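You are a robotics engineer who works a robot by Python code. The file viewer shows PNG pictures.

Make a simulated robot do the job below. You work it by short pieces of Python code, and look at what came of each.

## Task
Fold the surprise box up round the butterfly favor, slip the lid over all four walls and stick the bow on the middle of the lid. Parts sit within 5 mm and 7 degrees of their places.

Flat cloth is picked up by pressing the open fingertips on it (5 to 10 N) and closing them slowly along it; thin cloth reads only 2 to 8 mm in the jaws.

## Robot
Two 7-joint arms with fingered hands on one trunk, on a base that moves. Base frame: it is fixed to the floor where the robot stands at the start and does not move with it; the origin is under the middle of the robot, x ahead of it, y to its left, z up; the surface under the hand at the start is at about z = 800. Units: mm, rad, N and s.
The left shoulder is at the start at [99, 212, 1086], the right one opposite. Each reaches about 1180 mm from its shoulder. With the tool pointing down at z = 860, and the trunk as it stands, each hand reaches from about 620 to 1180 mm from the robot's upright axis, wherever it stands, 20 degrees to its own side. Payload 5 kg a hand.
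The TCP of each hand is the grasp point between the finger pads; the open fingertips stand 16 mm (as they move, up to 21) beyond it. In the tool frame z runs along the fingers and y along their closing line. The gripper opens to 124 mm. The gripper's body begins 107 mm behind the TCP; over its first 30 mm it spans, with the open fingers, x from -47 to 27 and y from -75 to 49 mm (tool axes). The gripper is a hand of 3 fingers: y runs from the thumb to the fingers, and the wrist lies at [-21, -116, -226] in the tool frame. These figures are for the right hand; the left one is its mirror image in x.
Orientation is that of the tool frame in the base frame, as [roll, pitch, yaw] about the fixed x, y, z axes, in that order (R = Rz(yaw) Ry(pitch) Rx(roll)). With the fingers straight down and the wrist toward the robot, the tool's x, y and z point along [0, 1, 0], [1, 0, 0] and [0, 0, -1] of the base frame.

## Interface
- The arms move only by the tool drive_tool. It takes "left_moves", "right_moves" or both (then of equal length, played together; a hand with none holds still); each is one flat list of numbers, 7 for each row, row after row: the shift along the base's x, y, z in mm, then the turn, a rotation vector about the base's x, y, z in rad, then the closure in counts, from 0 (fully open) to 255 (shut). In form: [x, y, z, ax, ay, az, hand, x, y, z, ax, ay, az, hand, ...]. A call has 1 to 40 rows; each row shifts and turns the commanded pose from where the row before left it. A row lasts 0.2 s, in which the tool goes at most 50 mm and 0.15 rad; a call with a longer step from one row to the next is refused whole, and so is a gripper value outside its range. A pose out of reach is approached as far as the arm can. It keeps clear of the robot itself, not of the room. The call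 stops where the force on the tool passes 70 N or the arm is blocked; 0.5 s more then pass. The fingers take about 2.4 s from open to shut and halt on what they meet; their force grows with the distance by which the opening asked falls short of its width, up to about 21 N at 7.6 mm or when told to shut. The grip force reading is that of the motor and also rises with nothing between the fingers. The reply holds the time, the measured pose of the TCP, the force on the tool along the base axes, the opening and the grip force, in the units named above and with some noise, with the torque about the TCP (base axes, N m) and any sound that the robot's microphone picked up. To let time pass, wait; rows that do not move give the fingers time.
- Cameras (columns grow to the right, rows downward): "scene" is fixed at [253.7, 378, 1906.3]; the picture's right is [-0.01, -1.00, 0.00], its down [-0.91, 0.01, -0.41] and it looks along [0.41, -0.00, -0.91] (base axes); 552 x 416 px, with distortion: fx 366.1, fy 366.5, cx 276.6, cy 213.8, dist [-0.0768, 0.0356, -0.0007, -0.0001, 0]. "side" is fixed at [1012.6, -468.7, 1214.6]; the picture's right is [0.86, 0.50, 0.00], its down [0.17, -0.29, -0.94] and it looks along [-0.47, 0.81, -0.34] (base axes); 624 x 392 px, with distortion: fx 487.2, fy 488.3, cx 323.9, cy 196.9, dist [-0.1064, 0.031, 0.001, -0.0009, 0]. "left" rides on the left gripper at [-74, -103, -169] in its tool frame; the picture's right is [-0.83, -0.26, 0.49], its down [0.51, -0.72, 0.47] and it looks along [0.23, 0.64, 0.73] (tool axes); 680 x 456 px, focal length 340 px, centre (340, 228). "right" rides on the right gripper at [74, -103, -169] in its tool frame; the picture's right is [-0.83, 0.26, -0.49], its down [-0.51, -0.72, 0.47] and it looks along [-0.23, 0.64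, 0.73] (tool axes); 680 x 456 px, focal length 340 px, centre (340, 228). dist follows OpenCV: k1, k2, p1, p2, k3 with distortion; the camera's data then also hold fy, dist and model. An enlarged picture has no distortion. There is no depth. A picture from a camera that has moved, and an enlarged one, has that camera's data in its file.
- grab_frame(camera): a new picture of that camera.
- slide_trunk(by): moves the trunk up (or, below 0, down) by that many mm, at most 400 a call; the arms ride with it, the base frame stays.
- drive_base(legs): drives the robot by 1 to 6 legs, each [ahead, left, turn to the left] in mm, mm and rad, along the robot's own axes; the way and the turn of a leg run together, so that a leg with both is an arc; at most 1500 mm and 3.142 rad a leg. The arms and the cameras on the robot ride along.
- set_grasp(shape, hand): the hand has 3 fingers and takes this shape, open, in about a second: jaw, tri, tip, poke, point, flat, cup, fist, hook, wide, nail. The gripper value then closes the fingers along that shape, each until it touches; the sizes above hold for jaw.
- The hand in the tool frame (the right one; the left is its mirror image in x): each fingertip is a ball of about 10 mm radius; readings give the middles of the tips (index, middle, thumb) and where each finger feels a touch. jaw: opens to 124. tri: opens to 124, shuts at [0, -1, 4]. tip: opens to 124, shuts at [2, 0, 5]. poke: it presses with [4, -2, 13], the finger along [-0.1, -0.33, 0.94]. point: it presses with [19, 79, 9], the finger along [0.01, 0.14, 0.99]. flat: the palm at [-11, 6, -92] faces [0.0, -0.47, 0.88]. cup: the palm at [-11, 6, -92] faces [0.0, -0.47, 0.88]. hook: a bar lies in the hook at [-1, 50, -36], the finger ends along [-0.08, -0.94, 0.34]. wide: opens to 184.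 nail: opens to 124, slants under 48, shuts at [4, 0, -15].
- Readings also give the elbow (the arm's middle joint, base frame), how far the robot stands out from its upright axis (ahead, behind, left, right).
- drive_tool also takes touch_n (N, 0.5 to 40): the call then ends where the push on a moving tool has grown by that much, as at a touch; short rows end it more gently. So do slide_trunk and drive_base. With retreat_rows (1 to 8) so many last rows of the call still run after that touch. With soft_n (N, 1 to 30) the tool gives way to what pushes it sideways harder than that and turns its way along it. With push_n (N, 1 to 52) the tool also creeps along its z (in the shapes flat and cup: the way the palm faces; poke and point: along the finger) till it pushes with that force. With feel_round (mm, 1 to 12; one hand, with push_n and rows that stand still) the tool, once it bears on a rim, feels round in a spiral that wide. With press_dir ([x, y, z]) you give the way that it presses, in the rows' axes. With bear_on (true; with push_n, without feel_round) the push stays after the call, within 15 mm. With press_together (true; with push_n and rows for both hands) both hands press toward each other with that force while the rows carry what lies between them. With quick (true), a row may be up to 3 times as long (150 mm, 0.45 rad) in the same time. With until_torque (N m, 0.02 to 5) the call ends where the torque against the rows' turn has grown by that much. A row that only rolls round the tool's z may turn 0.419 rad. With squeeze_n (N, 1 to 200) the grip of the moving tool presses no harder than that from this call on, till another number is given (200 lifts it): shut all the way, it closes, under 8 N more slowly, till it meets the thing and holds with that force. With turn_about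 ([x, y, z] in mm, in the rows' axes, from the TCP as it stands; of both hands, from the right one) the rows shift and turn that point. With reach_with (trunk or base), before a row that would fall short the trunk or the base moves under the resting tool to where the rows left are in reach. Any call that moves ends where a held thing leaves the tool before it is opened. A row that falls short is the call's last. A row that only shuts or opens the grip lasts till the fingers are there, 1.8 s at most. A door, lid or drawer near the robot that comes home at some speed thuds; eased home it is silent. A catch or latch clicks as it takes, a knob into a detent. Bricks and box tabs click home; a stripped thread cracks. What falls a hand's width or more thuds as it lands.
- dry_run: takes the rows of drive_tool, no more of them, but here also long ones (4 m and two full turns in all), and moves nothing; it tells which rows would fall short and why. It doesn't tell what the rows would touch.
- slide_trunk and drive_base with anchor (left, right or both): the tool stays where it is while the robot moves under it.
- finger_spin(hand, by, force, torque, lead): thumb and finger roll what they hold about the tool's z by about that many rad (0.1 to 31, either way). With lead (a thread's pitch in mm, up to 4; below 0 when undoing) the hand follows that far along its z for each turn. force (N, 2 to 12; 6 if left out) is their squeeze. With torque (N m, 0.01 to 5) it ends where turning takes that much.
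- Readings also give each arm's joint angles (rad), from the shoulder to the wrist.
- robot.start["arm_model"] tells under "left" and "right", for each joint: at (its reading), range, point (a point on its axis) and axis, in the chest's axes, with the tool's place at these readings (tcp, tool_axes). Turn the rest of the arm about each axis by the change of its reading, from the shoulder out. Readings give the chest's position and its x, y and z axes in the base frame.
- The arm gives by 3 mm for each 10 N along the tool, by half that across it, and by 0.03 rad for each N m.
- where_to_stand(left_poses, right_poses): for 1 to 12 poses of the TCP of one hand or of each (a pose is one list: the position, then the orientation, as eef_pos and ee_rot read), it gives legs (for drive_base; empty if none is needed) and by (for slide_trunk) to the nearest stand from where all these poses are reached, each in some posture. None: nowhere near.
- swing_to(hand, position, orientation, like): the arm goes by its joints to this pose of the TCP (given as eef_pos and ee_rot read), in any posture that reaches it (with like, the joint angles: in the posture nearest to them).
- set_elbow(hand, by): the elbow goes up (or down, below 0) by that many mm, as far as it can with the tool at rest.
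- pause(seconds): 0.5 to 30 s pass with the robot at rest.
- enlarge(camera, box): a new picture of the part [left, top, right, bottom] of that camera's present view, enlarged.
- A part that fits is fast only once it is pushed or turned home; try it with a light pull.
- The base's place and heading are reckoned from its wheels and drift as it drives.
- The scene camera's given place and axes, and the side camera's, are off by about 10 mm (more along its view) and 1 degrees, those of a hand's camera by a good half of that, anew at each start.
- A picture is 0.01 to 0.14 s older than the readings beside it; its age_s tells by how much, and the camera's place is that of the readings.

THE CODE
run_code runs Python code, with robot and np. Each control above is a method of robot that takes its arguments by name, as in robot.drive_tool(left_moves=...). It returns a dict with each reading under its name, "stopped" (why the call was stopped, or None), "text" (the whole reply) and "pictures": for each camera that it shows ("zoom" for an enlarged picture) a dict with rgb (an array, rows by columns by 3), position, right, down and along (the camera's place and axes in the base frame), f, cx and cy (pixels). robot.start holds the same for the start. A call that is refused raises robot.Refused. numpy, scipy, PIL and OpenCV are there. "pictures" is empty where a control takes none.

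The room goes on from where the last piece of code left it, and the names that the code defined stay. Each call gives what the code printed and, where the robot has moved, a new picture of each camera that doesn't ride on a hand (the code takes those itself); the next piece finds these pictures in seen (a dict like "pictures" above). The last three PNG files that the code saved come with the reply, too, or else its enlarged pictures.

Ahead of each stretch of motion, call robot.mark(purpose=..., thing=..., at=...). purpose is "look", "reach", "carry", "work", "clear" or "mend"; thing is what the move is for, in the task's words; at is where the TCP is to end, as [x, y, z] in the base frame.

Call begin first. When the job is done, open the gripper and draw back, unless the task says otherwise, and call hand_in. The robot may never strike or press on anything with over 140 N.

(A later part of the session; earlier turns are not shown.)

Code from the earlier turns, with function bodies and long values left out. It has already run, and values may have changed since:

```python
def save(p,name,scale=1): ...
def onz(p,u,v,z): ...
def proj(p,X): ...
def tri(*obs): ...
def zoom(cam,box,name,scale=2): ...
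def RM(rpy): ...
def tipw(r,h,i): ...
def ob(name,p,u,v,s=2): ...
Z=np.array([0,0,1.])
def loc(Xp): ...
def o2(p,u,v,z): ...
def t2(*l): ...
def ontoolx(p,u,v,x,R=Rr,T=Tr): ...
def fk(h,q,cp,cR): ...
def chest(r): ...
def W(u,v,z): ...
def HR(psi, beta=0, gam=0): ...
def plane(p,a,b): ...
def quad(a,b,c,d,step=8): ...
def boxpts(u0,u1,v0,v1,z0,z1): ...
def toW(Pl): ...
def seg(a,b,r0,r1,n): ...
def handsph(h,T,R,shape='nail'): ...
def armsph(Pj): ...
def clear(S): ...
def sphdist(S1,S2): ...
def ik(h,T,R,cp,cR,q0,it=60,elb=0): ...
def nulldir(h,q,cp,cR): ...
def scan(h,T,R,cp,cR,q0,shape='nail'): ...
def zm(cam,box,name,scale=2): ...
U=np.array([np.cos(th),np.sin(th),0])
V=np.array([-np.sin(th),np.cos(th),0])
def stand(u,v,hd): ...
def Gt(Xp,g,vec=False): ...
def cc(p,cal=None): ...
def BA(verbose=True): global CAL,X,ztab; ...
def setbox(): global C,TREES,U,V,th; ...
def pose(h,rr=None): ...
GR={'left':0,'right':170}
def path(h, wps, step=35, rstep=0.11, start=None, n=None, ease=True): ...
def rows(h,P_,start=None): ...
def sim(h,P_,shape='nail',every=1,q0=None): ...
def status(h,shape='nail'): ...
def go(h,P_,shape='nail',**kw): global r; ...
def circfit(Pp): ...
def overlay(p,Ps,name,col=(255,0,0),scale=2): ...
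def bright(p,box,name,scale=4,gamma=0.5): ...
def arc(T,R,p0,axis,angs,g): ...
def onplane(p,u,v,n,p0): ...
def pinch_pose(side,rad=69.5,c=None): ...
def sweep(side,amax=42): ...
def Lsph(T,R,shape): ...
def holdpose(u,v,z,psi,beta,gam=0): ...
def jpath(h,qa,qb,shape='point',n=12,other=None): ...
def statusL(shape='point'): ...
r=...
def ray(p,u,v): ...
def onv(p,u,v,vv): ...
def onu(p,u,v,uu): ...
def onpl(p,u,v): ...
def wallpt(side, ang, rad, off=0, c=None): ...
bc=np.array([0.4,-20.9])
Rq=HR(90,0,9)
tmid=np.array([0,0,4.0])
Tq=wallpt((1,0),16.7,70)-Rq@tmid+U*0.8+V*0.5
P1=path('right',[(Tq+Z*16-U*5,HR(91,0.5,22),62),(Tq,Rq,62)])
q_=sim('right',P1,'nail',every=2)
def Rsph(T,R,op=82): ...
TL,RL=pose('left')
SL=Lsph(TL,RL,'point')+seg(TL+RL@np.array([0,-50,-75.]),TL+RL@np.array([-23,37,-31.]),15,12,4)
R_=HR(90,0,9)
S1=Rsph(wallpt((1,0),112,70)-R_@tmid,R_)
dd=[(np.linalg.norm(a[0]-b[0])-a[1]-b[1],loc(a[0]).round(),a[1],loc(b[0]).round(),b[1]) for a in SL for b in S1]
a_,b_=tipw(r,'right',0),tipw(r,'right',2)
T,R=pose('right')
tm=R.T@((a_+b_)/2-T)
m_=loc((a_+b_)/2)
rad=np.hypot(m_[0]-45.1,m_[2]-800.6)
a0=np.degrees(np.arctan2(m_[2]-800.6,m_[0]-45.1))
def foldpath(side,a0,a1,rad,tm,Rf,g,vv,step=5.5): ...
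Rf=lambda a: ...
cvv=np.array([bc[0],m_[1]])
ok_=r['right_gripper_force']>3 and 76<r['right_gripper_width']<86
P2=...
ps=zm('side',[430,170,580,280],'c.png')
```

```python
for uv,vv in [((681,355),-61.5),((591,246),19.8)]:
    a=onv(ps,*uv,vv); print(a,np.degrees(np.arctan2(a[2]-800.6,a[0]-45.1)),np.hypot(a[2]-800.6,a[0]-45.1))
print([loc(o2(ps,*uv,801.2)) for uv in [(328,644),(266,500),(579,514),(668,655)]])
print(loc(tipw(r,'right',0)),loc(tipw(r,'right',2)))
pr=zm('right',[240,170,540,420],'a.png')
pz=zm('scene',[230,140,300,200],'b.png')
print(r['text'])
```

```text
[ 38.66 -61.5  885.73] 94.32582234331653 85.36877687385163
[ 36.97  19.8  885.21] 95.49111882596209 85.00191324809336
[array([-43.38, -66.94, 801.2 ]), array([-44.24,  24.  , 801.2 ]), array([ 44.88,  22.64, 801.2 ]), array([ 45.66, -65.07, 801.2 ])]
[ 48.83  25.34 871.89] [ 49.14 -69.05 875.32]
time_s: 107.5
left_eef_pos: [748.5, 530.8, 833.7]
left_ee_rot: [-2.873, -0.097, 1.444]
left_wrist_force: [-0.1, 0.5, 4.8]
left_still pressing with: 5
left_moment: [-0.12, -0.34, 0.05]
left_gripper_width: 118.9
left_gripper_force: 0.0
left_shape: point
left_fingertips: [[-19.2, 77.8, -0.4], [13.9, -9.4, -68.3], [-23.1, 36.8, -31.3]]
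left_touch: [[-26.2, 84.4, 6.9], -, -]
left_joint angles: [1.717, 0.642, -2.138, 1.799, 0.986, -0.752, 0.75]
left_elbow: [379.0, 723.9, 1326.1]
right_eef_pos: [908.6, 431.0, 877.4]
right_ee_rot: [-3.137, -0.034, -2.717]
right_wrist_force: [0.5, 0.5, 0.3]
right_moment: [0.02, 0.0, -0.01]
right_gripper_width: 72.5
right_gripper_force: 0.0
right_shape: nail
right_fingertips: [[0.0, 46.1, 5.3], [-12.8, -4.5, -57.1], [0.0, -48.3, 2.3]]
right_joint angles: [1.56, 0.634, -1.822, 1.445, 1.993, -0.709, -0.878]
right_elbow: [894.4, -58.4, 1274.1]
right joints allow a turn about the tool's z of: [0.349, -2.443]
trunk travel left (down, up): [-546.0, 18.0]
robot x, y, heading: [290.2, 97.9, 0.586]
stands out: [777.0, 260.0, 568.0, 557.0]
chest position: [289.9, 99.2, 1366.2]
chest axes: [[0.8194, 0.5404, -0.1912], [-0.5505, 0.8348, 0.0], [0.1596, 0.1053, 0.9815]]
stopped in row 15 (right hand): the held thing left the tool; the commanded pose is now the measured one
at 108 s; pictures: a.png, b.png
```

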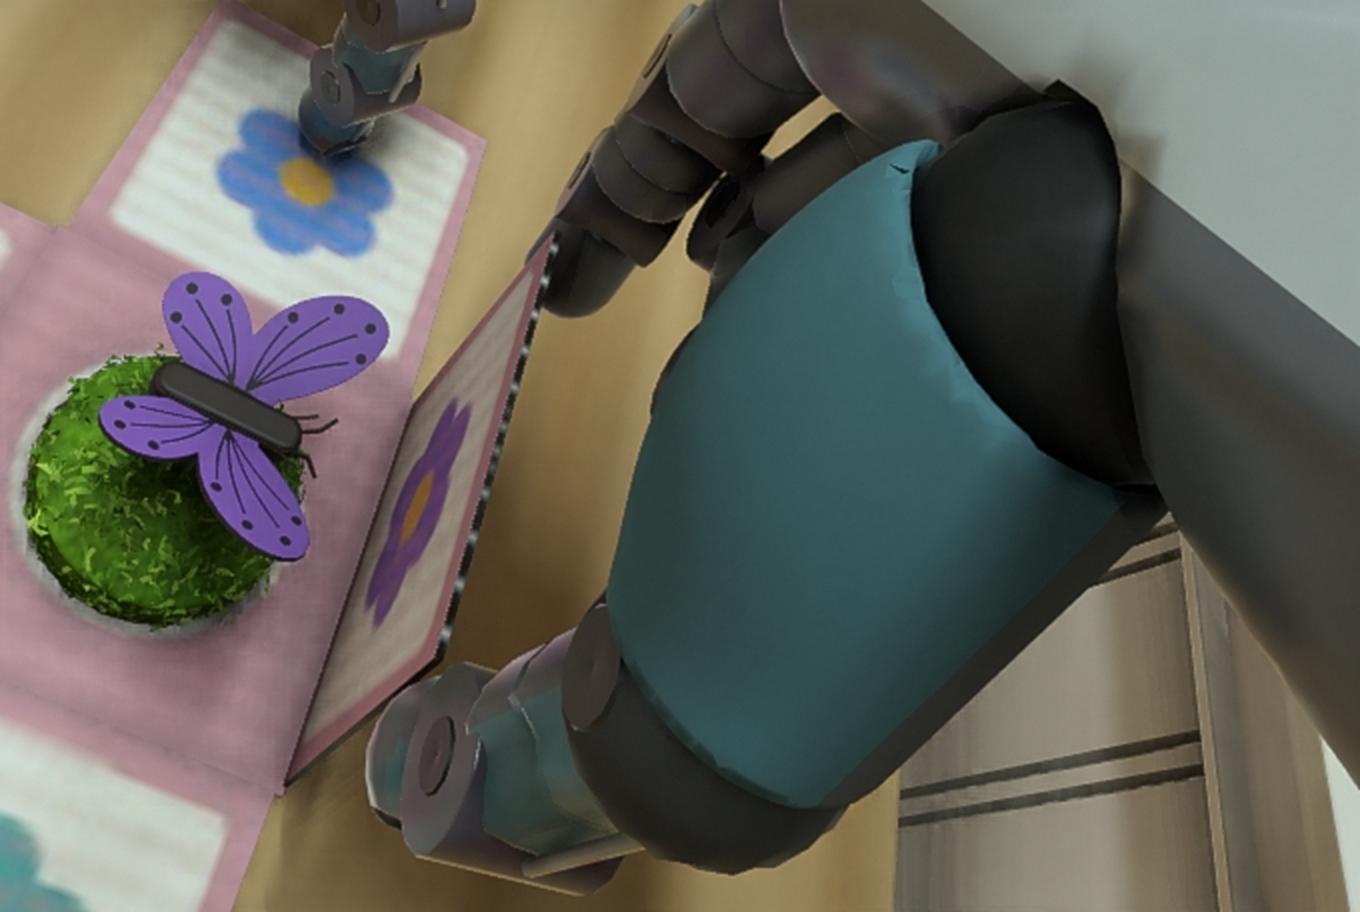

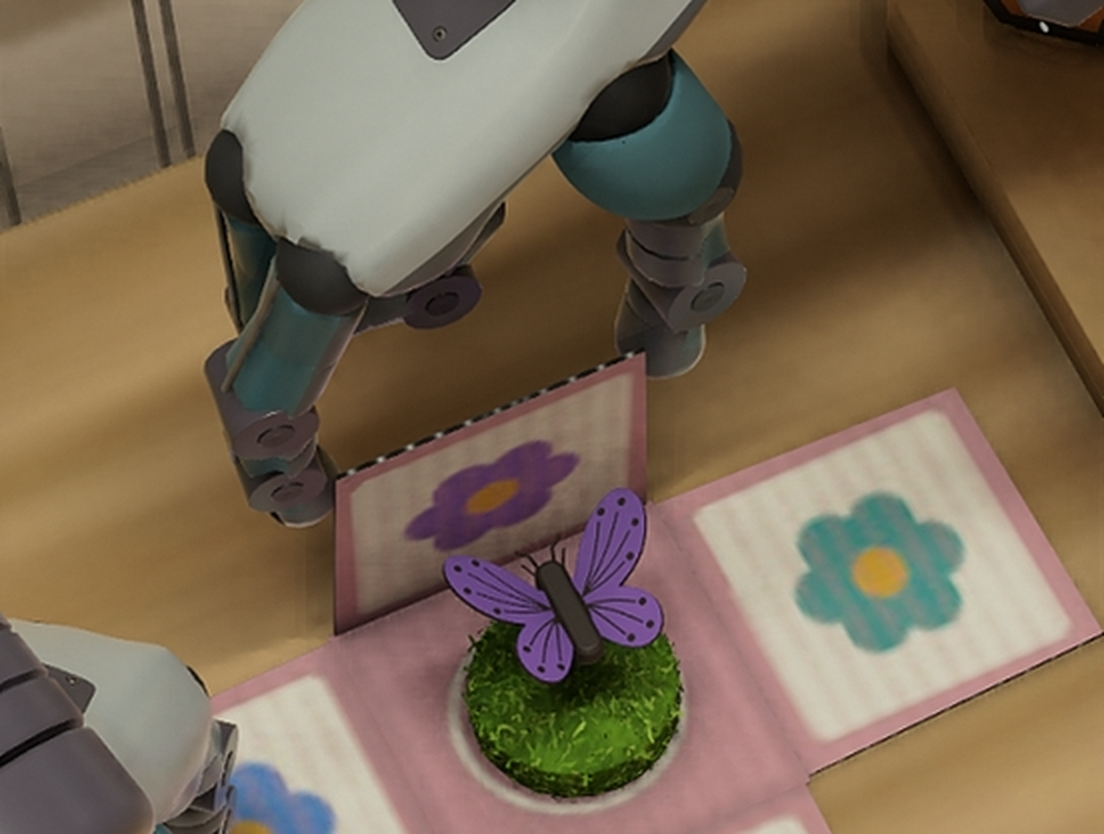

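```python
T,R=pose('right'); R_=HR(90,0,-4); tm=np.array([0.6,-0.8,-4.6])
cv=np.array([0.4,-21.2])
Pp=[(T-Z*5+U*0.5,R,120),(T-Z*10+U*0.5,R_,134),(T-Z*11+U*0.5,R_,134)]+[(wallpt((1,0),a,70,10.4,c=cv)-R_@tm,R_,134) for a in (98,102,106,109,110.5)]
print([loc(p[0]).round(1) for p in Pp],[round(sphdist(SL,Rsph(a,b,58))) for a,b,g in Pp])
robot.mark(purpose='work',thing='surprise box wall',at=[float(x) for x in Pp[-1][0]])
go('right',Pp,'nail'); print(loc(tipw(r,'right',0)),loc(tipw(r,'right',2)))
ps=zm('side',[430,170,580,280],'c.png'); pr=zm('right',[240,170,540,420],'a.png')
```

```text
[array([ 49.6, -20.7, 872.4]), array([ 49.6, -20.7, 867.4]), array([ 49.6, -20.7, 866.4]), array([ 45.9, -20.4, 866.7]), array([ 41. , -20.4, 866.6]), array([ 36.1, -20.4, 866.1]), array([ 32.4, -20.4, 865.5]), array([ 30.6, -20.4, 865.2])] [37, 38, 39, 35, 31, 28, 25, 24]
right t 109.6 TCP [ 30.89 -20.77 865.5 ] psi 90.2 beta -0.1 gam -3.9 open 59.2 gf 0.1 F [0.6, 0.8, -0.2] None stopped None
   elbow [-167. -467. 1268.] q [1.546, 0.639, -1.833, 1.464, 2.009, -0.702, -0.876] arm {'ply': 198.0, 'sur': 295.0, 'rack': 122.0, 'stem': 730.0, 'wall': 94.0} hand {'ply': 179.0, 'sur': 163.0, 'rack': 88.0, 'stem': 578.0, 'wall': 82.0} tips [[1.9, 36.9, -6.5], [-12.9, -5.9, -63.4], [-0.1, -39.3, -5.7]]
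   ['left_still pressing with: 5', 'left_touch: [[-25.5, 85.6, 7.2], -, -]', 'right_touch: [-, -, [8.1, -37.6, 6.1]]']
[ 29.29  16.11 872.17] [ 31.53 -60.08 871.12]
at 110 s; pictures: scene, side, c.png, a.png
```

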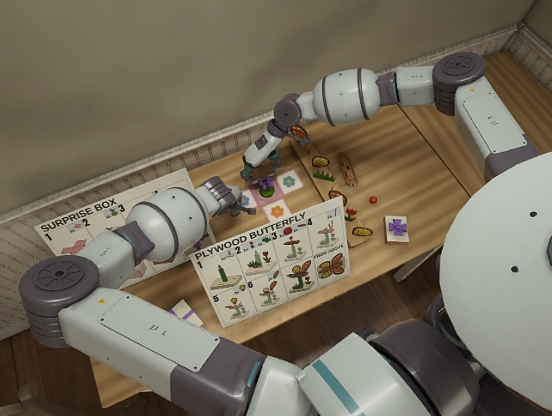

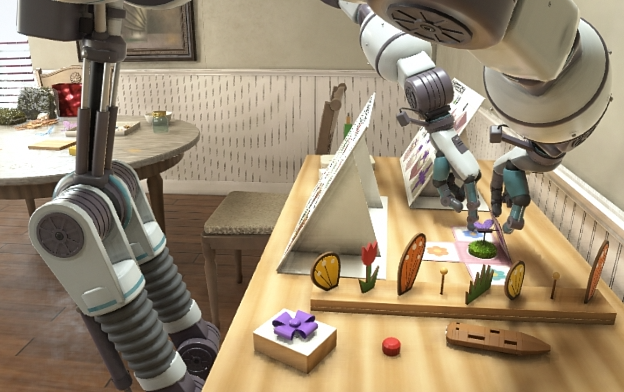

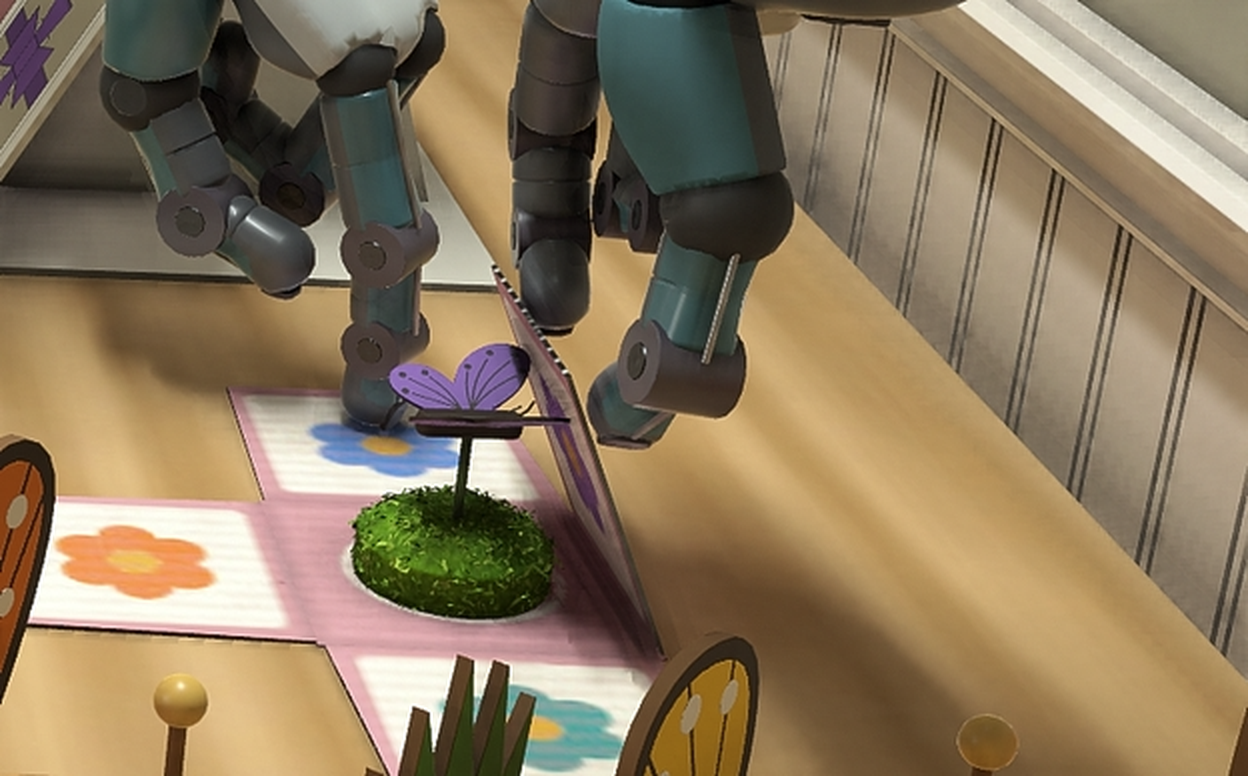

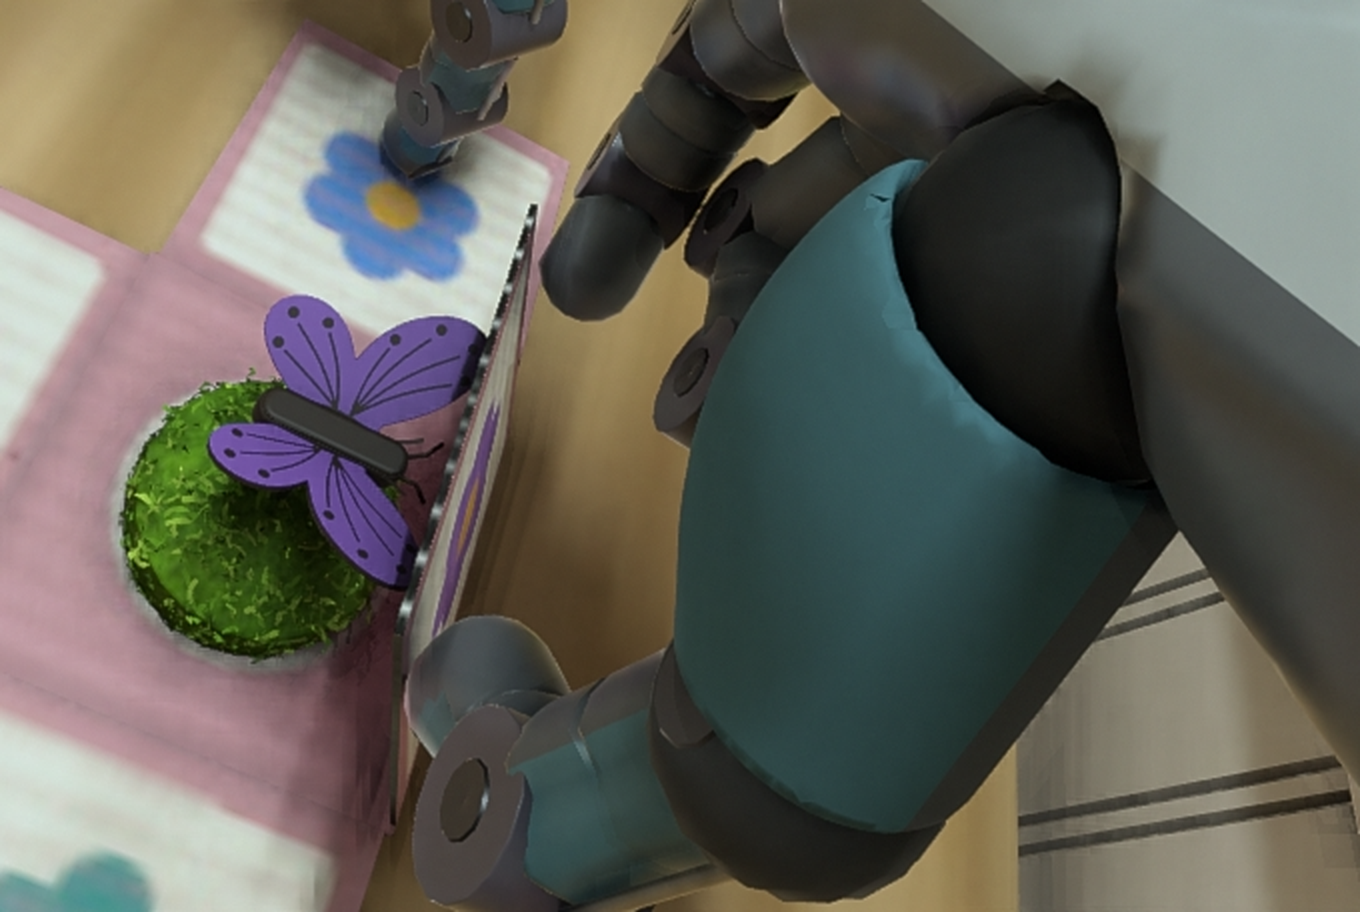

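```python
def wallang(p,uv,vv,uh):
    a=onv(p,*uv,vv); s=np.sign(uh); return a.round(1),round(np.degrees(np.arctan2(a[2]-800.6,s*(a[0]-uh))),1),round(np.hypot(a[2]-800.6,a[0]-uh),1)
print(wallang(ps,(568,376),-61.5,43.6),wallang(ps,(495,266),19.8,44.0)); print([loc(o2(ps,*uv,801.2)) for uv in [(322,643),(262,500),(662,657)]])
T,R=pose('right')
robot.mark(purpose='clear',thing='surprise box wall',at=[float(x) for x in T+U*34+Z*38])
Pp=[(T,R,134)]*4+[(T+U*5+Z*2,R,134),(T+U*13+Z*5,R,134),(T+U*22+Z*10,R,134),(T+U*30+Z*20,R,134),(T+U*32+Z*38,R,134)]
go('right',Pp,'nail')
ps=zm('side',[430,170,580,280],'c.png'); pr=zm('right',[200,170,500,420],'a.png')
```

```text
(array([ 11. , -61.5, 878.8]), np.float64(112.6), np.float64(84.7)) (array([ 11.4,  19.8, 878.3]), np.float64(112.8), np.float64(84.2))
[array([-44.87, -66.5 , 801.2 ]), array([-45.41,  23.89, 801.2 ]), array([ 43.75, -66.38, 801.2 ])]
right t 112.2 TCP [ 62.44 -21.58 902.5 ] psi 90.2 beta -0.1 gam -4.0 open 58.4 gf 0.0 F [-0.3, -0.9, 0.4] None stopped None
   elbow [-161. -460. 1278.] q [1.578, 0.623, -1.794, 1.4, 2.056, -0.78, -0.908] arm {'ply': 229.0, 'sur': 305.0, 'rack': 156.0, 'stem': 751.0, 'wall': 60.0} hand {'ply': 209.0, 'sur': 167.0, 'rack': 92.0, 'stem': 595.0, 'wall': 50.0} tips [[1.9, 39.0, -5.5], [-12.5, -4.2, -57.5], [1.7, -39.4, -6.5]]
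   ['left_still pressing with: 5', 'left_touch: [[-25.9, 84.7, 8.2], -, -]']
at 112 s; pictures: scene, side, c.png, a.png
```

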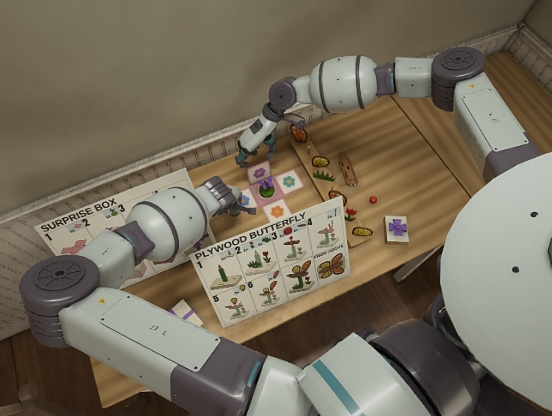

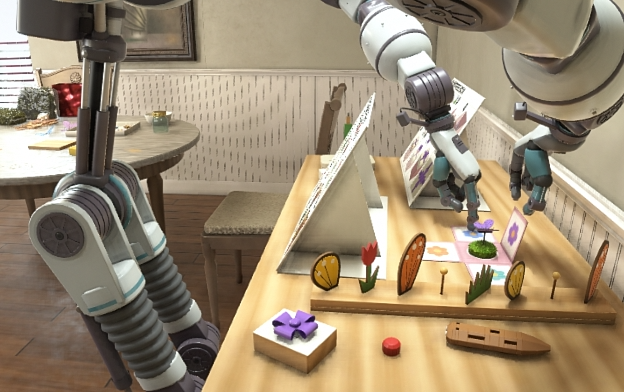

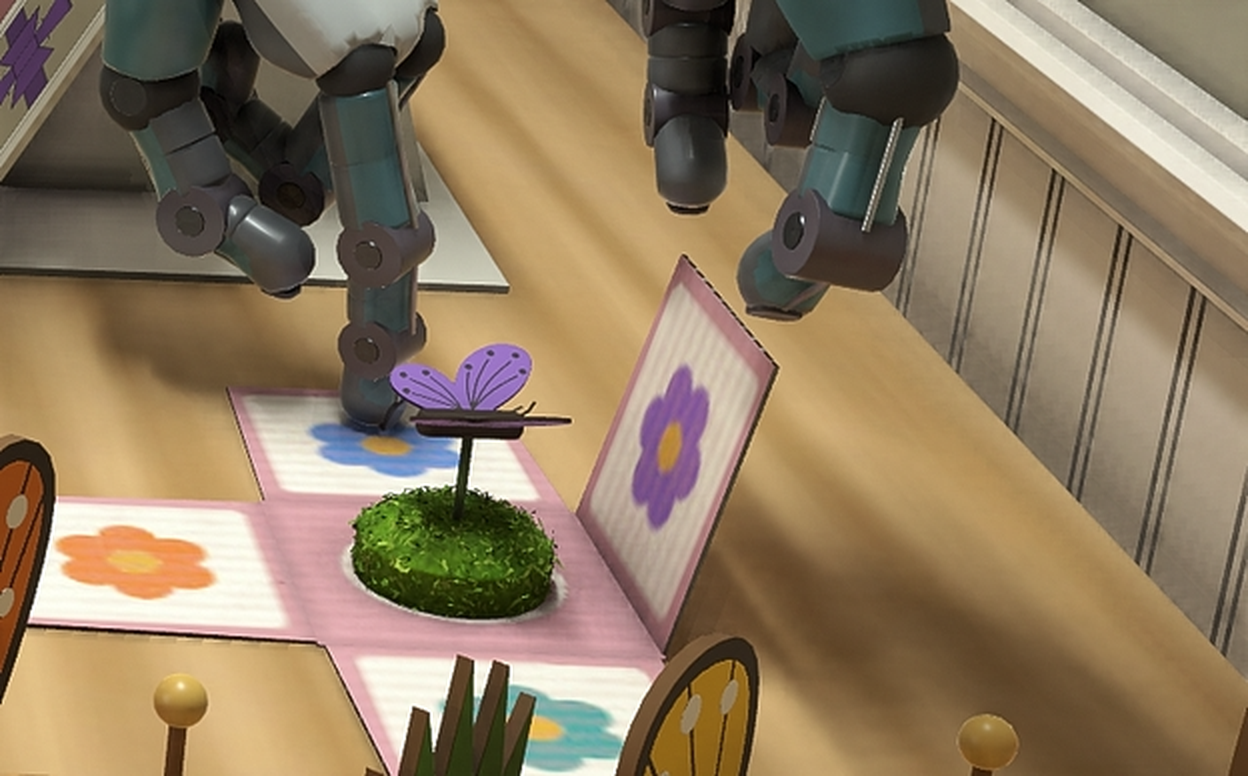

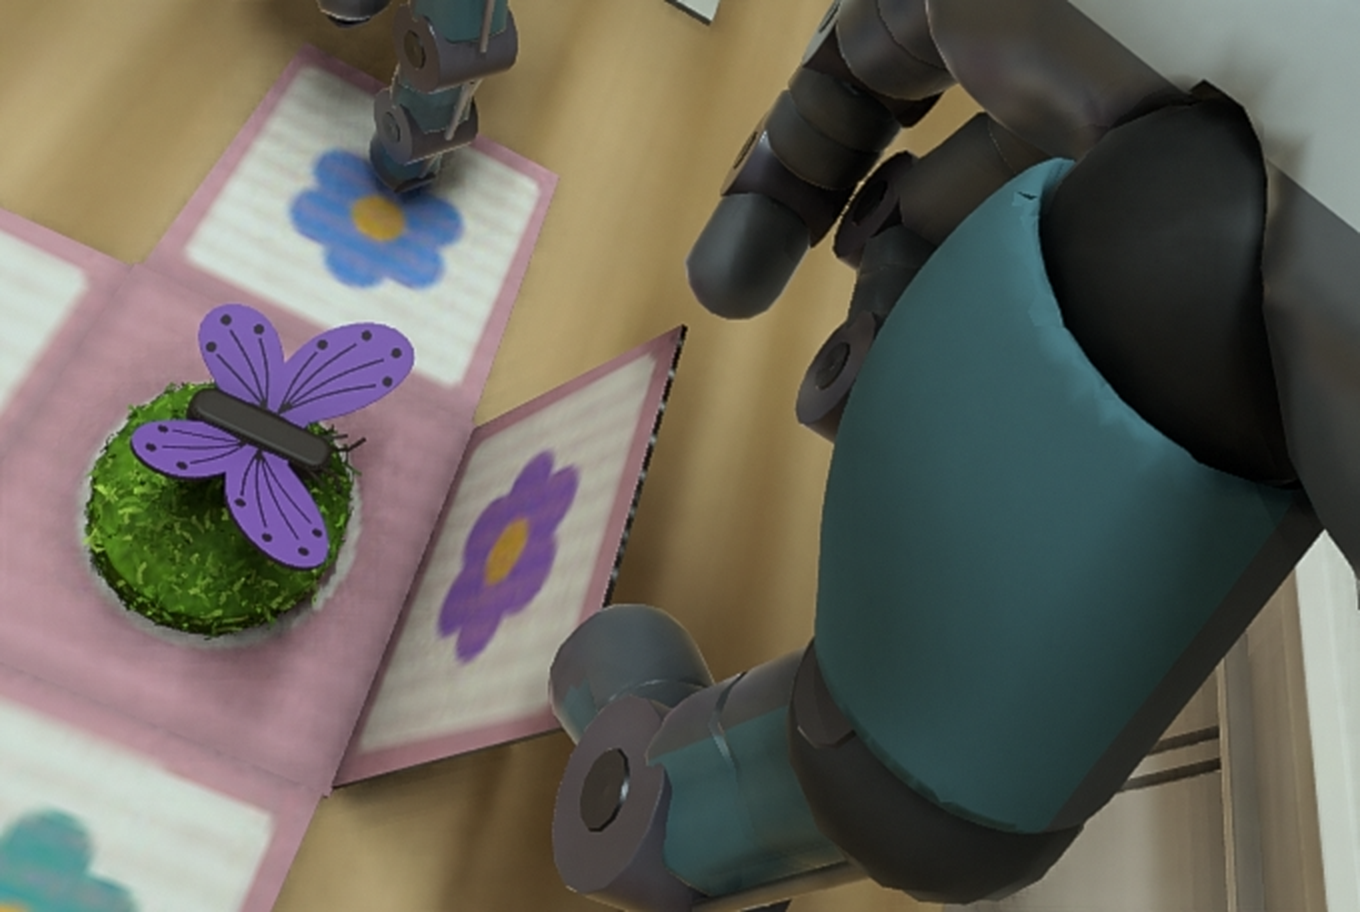

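```python
print(wallang(ps,(777,367),-61.8,43.8),wallang(ps,(684,256),19.8,44.0))
import time
time.sleep(2.5)
ps_=zm('side',[430,170,580,280],'c.png')
print(np.abs(ps_['rgb'].astype(int)-ps['rgb'].astype(int))[120:200,330:400].max())
pq=zm('scene',[115,165,215,265],'a.png')
```

```text
(array([ 63. , -61.8, 883.4]), np.float64(77.0), np.float64(85.0)) (array([ 62.7,  19.8, 883.1]), np.float64(77.2), np.float64(84.6))
4
at 112 s; pictures: c.png, a.png
```

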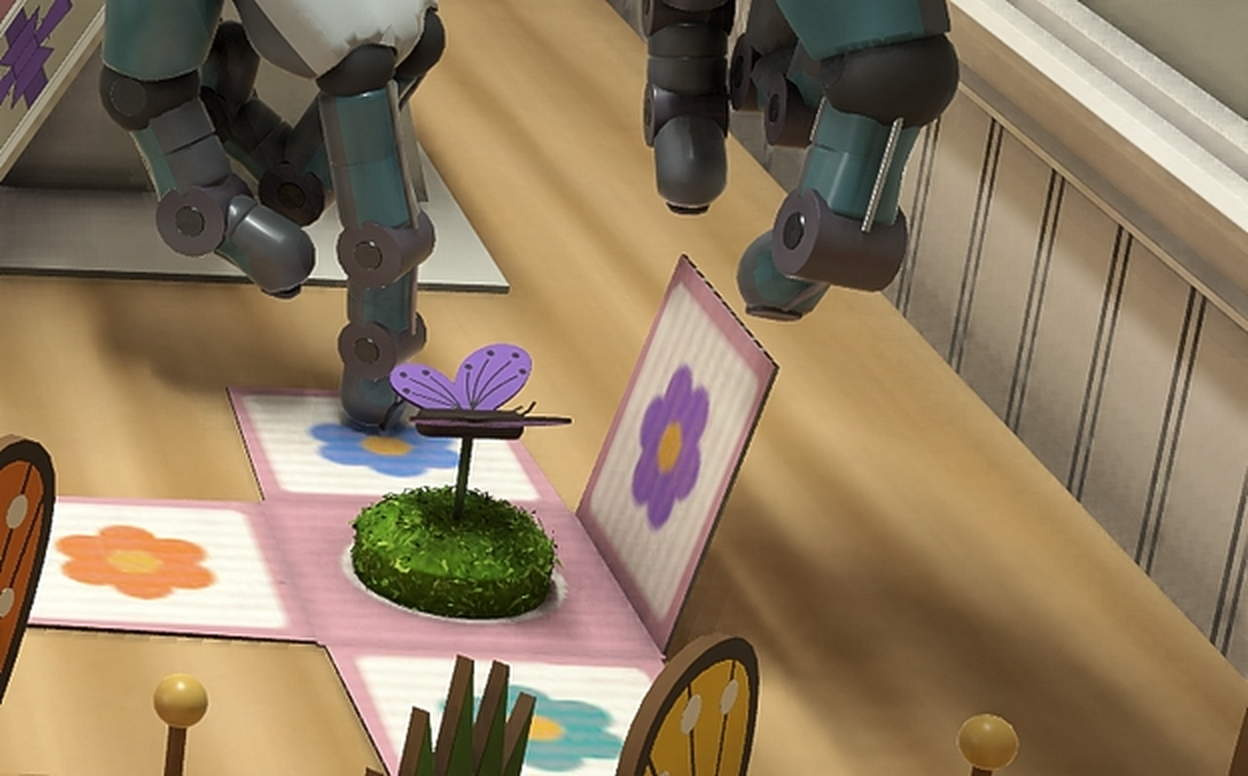

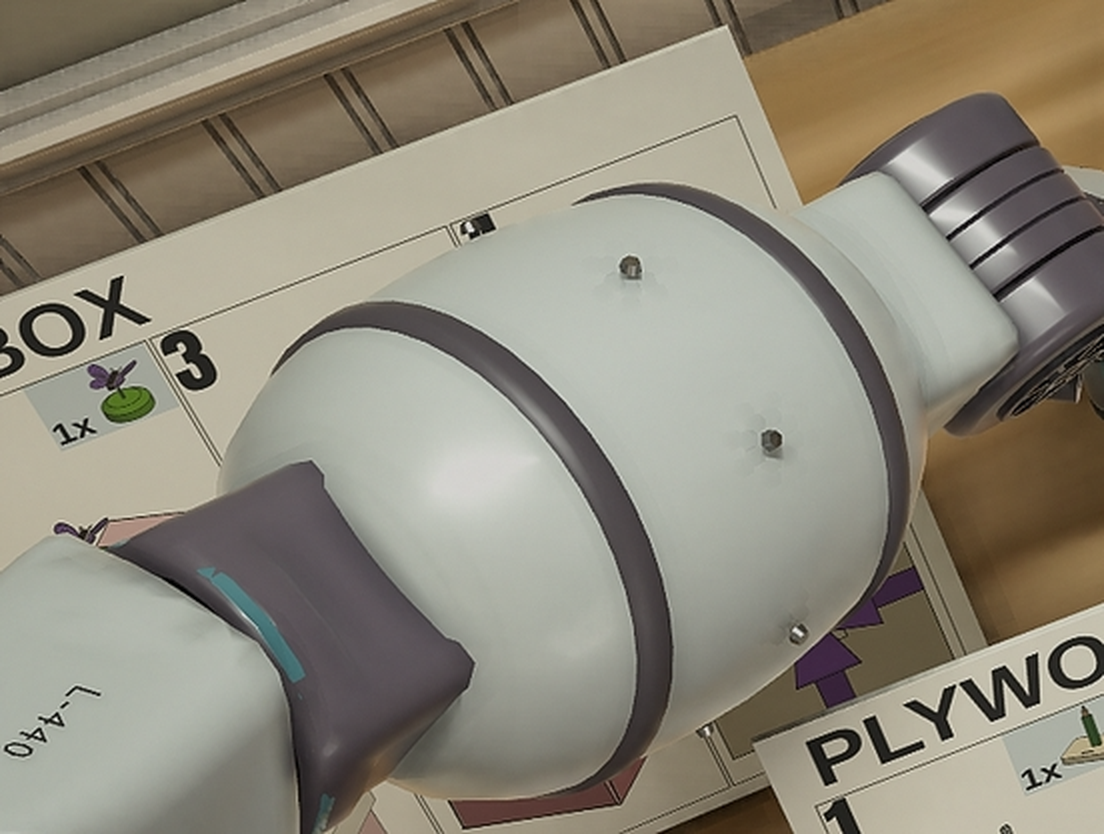

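```python
T,R=pose('right'); R_=HR(90,0,-4); tm=np.array([0.6,-0.8,-4.6]); cv=np.array([-0.8,-21.2])
Pp=[(W(74,-21,896),R_,134),(W(80,-20.6,880),R_,134)]+[(wallpt((1,0),a,70,10.4,c=cv)-R_@tm,R_,134) for a in (74,82,91,99,105,109,110)]
print([loc(p[0]).round(1) for p in Pp],[min(clear(Rsph(a,b,58)).values()) for a,b,g in Pp])
robot.mark(purpose='work',thing='surprise box wall',at=[float(x) for x in Pp[-1][0]])
go('right',Pp,'nail')
ps=zm('side',[430,170,580,280],'c.png')
for i in range(3):
    r=robot.pause(seconds=4); F=np.array(r['right_mean force'] if 'right_mean force' in r else r['right_wrist_force']); print(r['time_s'],F@U,F@V,F[2],r['right_moment'],r.get('right_touch'))
```

```text
[array([ 74., -21., 896.]), array([ 80. , -20.6, 880. ]), array([ 73.5, -20.4, 860.4]), array([ 64.2, -20.4, 863.8]), array([ 53.4, -20.4, 866.1]), array([ 43.5, -20.4, 866.7]), array([ 36.1, -20.4, 866.3]), array([ 31.2, -20.4, 865.5]), array([ 30. , -20.4, 865.3])] [39.0, 33.0, 40.0, 49.0, 60.0, 70.0, 77.0, 82.0, 83.0]
right t 114.4 TCP [ 31.22 -19.05 865.5 ] psi 89.7 beta -0.1 gam -3.9 open 58.4 gf 0.0 F [0.2, 0.5, -0.3] None stopped None
   elbow [-170. -468. 1269.] q [1.543, 0.639, -1.833, 1.466, 2.004, -0.695, -0.862] arm {'ply': 197.0, 'sur': 294.0, 'rack': 123.0, 'stem': 729.0, 'wall': 95.0} hand {'ply': 178.0, 'sur': 161.0, 'rack': 89.0, 'stem': 577.0, 'wall': 83.0} tips [[1.9, 39.0, -5.5], [-12.5, -4.2, -57.5], [1.7, -39.4, -6.5]]
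   ['left_still pressing with: 5', 'left_touch: [[-24.5, 84.4, 6.8], -, -]', 'right_touch: [-, -, [8.5, -37.7, 4.0]]']
118.4 0.0711263753667397 0.011875972683938071 0.21 [0.0, -0.04, 0.0] None
122.4 0.2789944077504746 0.18155473126294977 0.11 [-0.02, 0.0, 0.02] None
126.4 0.21295223347473427 -0.06285973479201341 0.11 [0.0, 0.0, 0.0] None
at 126 s; pictures: scene, side, c.png
```

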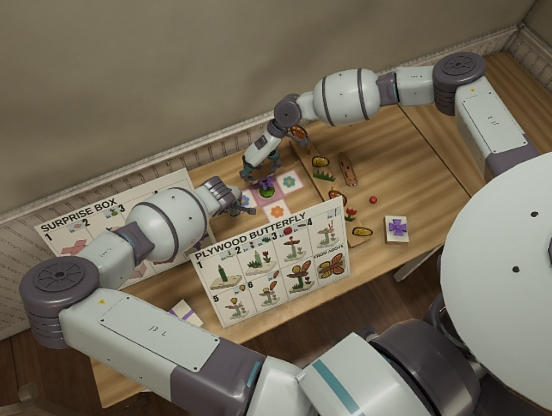

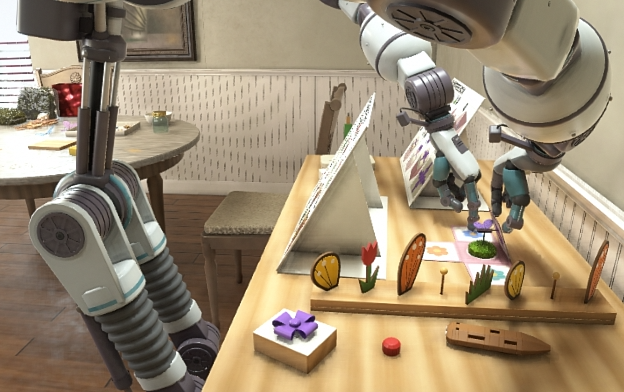

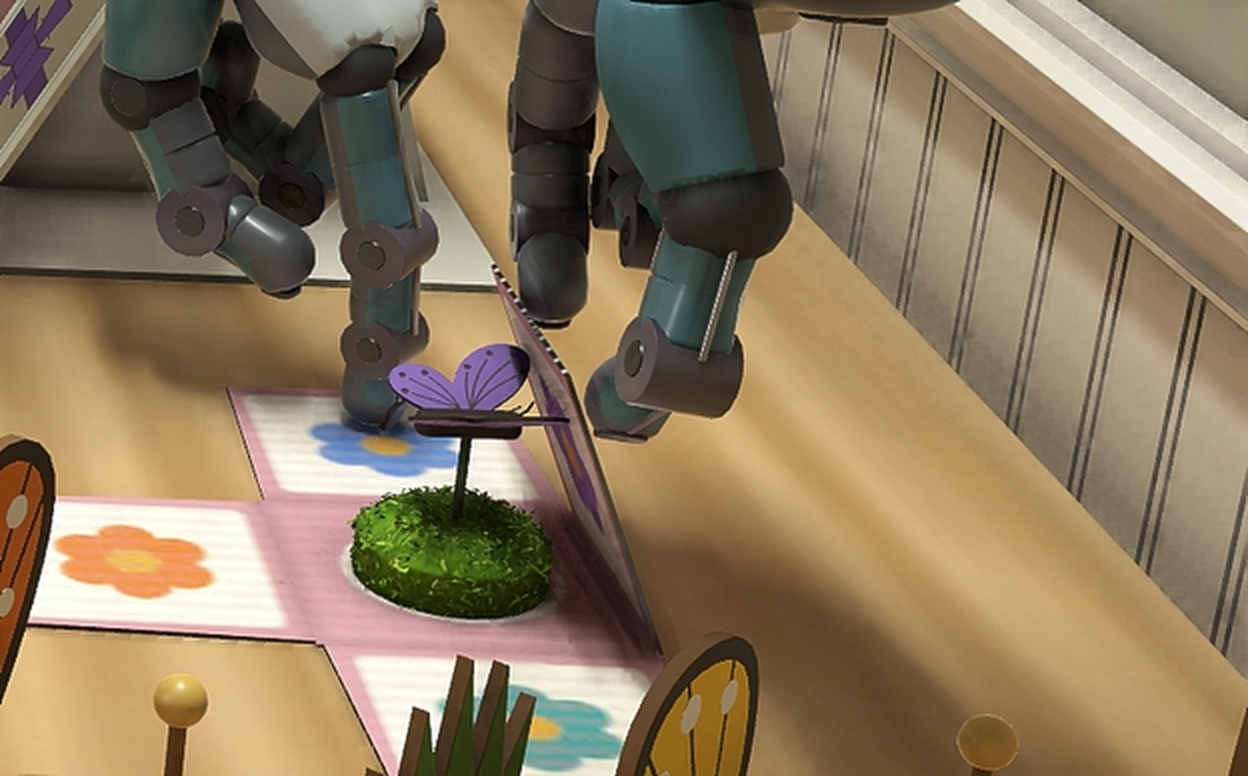

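```python
Pp=[(wallpt((1,0),a,70,10.4,c=cv)-R_@tm,R_,134) for a in (106,99,91,83,77,74)]
robot.mark(purpose='clear',thing='surprise box wall',at=[float(x) for x in Pp[-1][0]])
go('right',Pp,'nail')
ps=zm('side',[430,170,580,280],'c.png'); pl=zm('left',[200,0,480,190],'a.png')
```

```text
right t 128.0 TCP [ 71.29 -19.2  860.5 ] psi 90.1 beta 0.3 gam -4.0 open 58.2 gf 0.1 F [0.1, -0.3, 0.7] None stopped None
   elbow [-161. -441. 1255.] q [1.518, 0.583, -1.782, 1.312, 2.063, -0.778, -0.969] arm {'ply': 218.0, 'sur': 300.0, 'rack': 117.0, 'stem': 747.0, 'wall': 51.0} hand {'ply': 220.0, 'sur': 181.0, 'rack': 89.0, 'stem': 597.0, 'wall': 42.0} tips [[1.9, 39.0, -5.5], [-12.5, -4.2, -57.5], [1.1, -41.2, -6.6]]
   ['left_still pressing with: 5', 'left_touch: [[-24.8, 85.5, 7.7], -, -]']
at 128 s; pictures: scene, side, c.png, a.png
```

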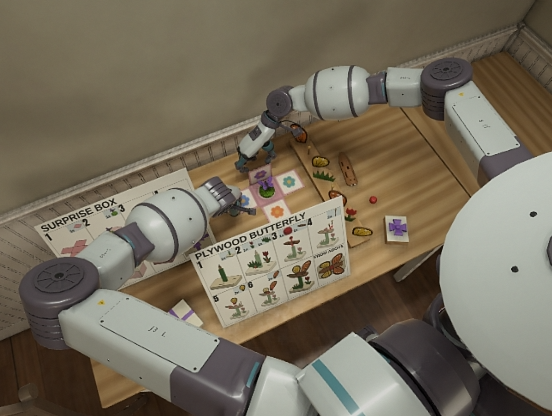

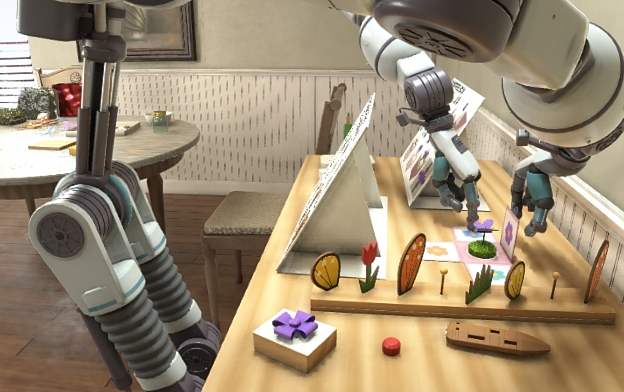

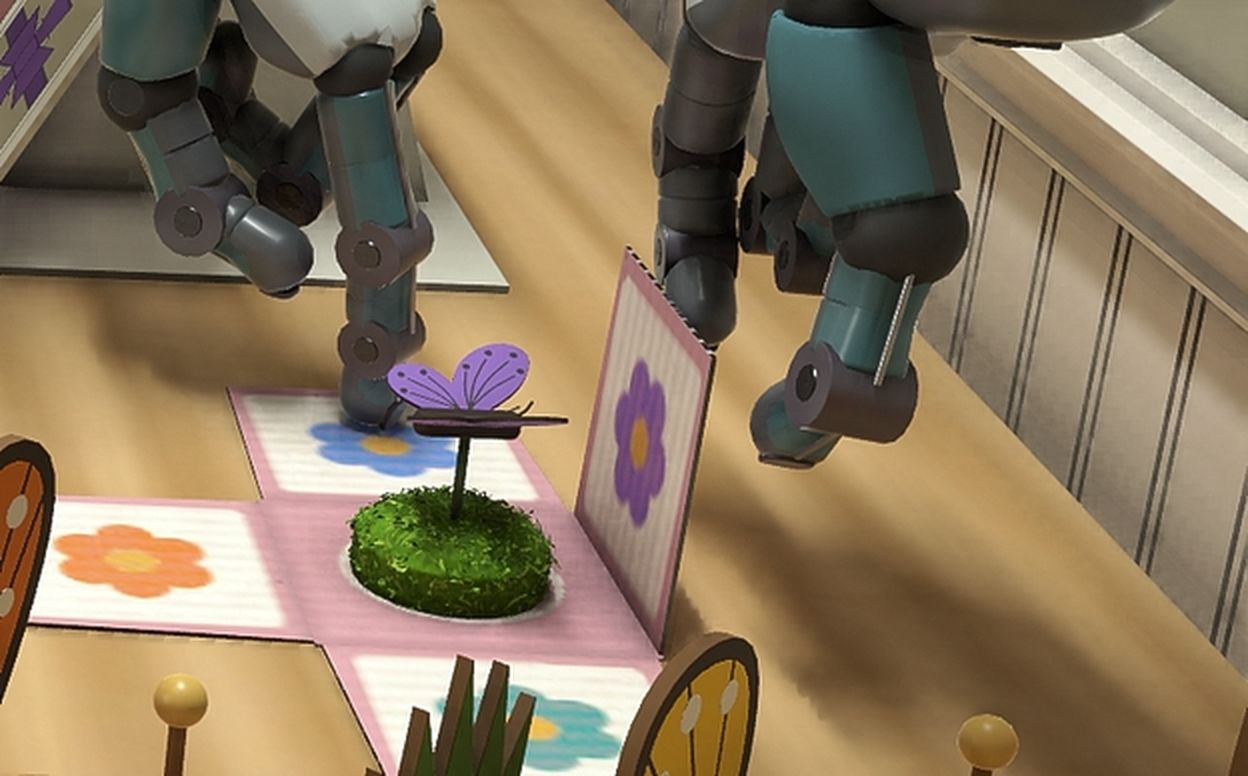

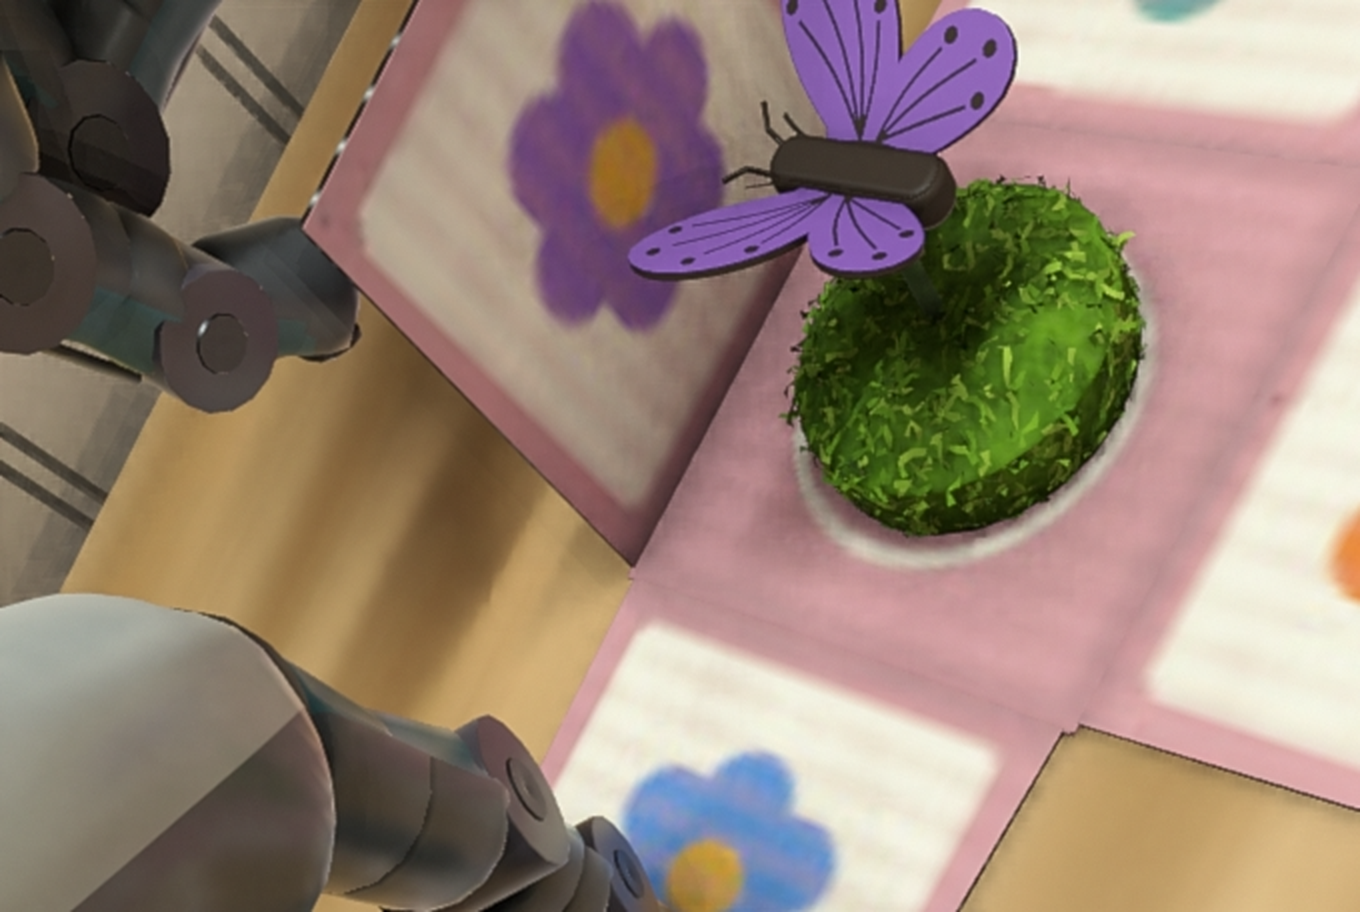

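```python
print(wallang(ps,(714,354),-61.8,43.6),wallang(ps,(628,247),19.8,43.9)); print([loc(o2(ps,*uv,801.2)) for uv in [(322,644),(262,499),(576,514),(661,657)]])
pr=zm('right',[190,170,490,420],'a.png'); pz=zm('scene',[235,150,305,210],'b.png')
```

```text
(array([ 46.8, -61.8, 886.4]), np.float64(87.9), np.float64(85.9)) (array([ 47.1,  19.8, 885.3]), np.float64(87.8), np.float64(84.7))
[array([-44.98, -67.09, 801.2 ]), array([-45.29,  24.59, 801.2 ]), array([ 44.01,  22.56, 801.2 ]), array([ 43.48, -66.41, 801.2 ])]
at 128 s; pictures: a.png, b.png
```

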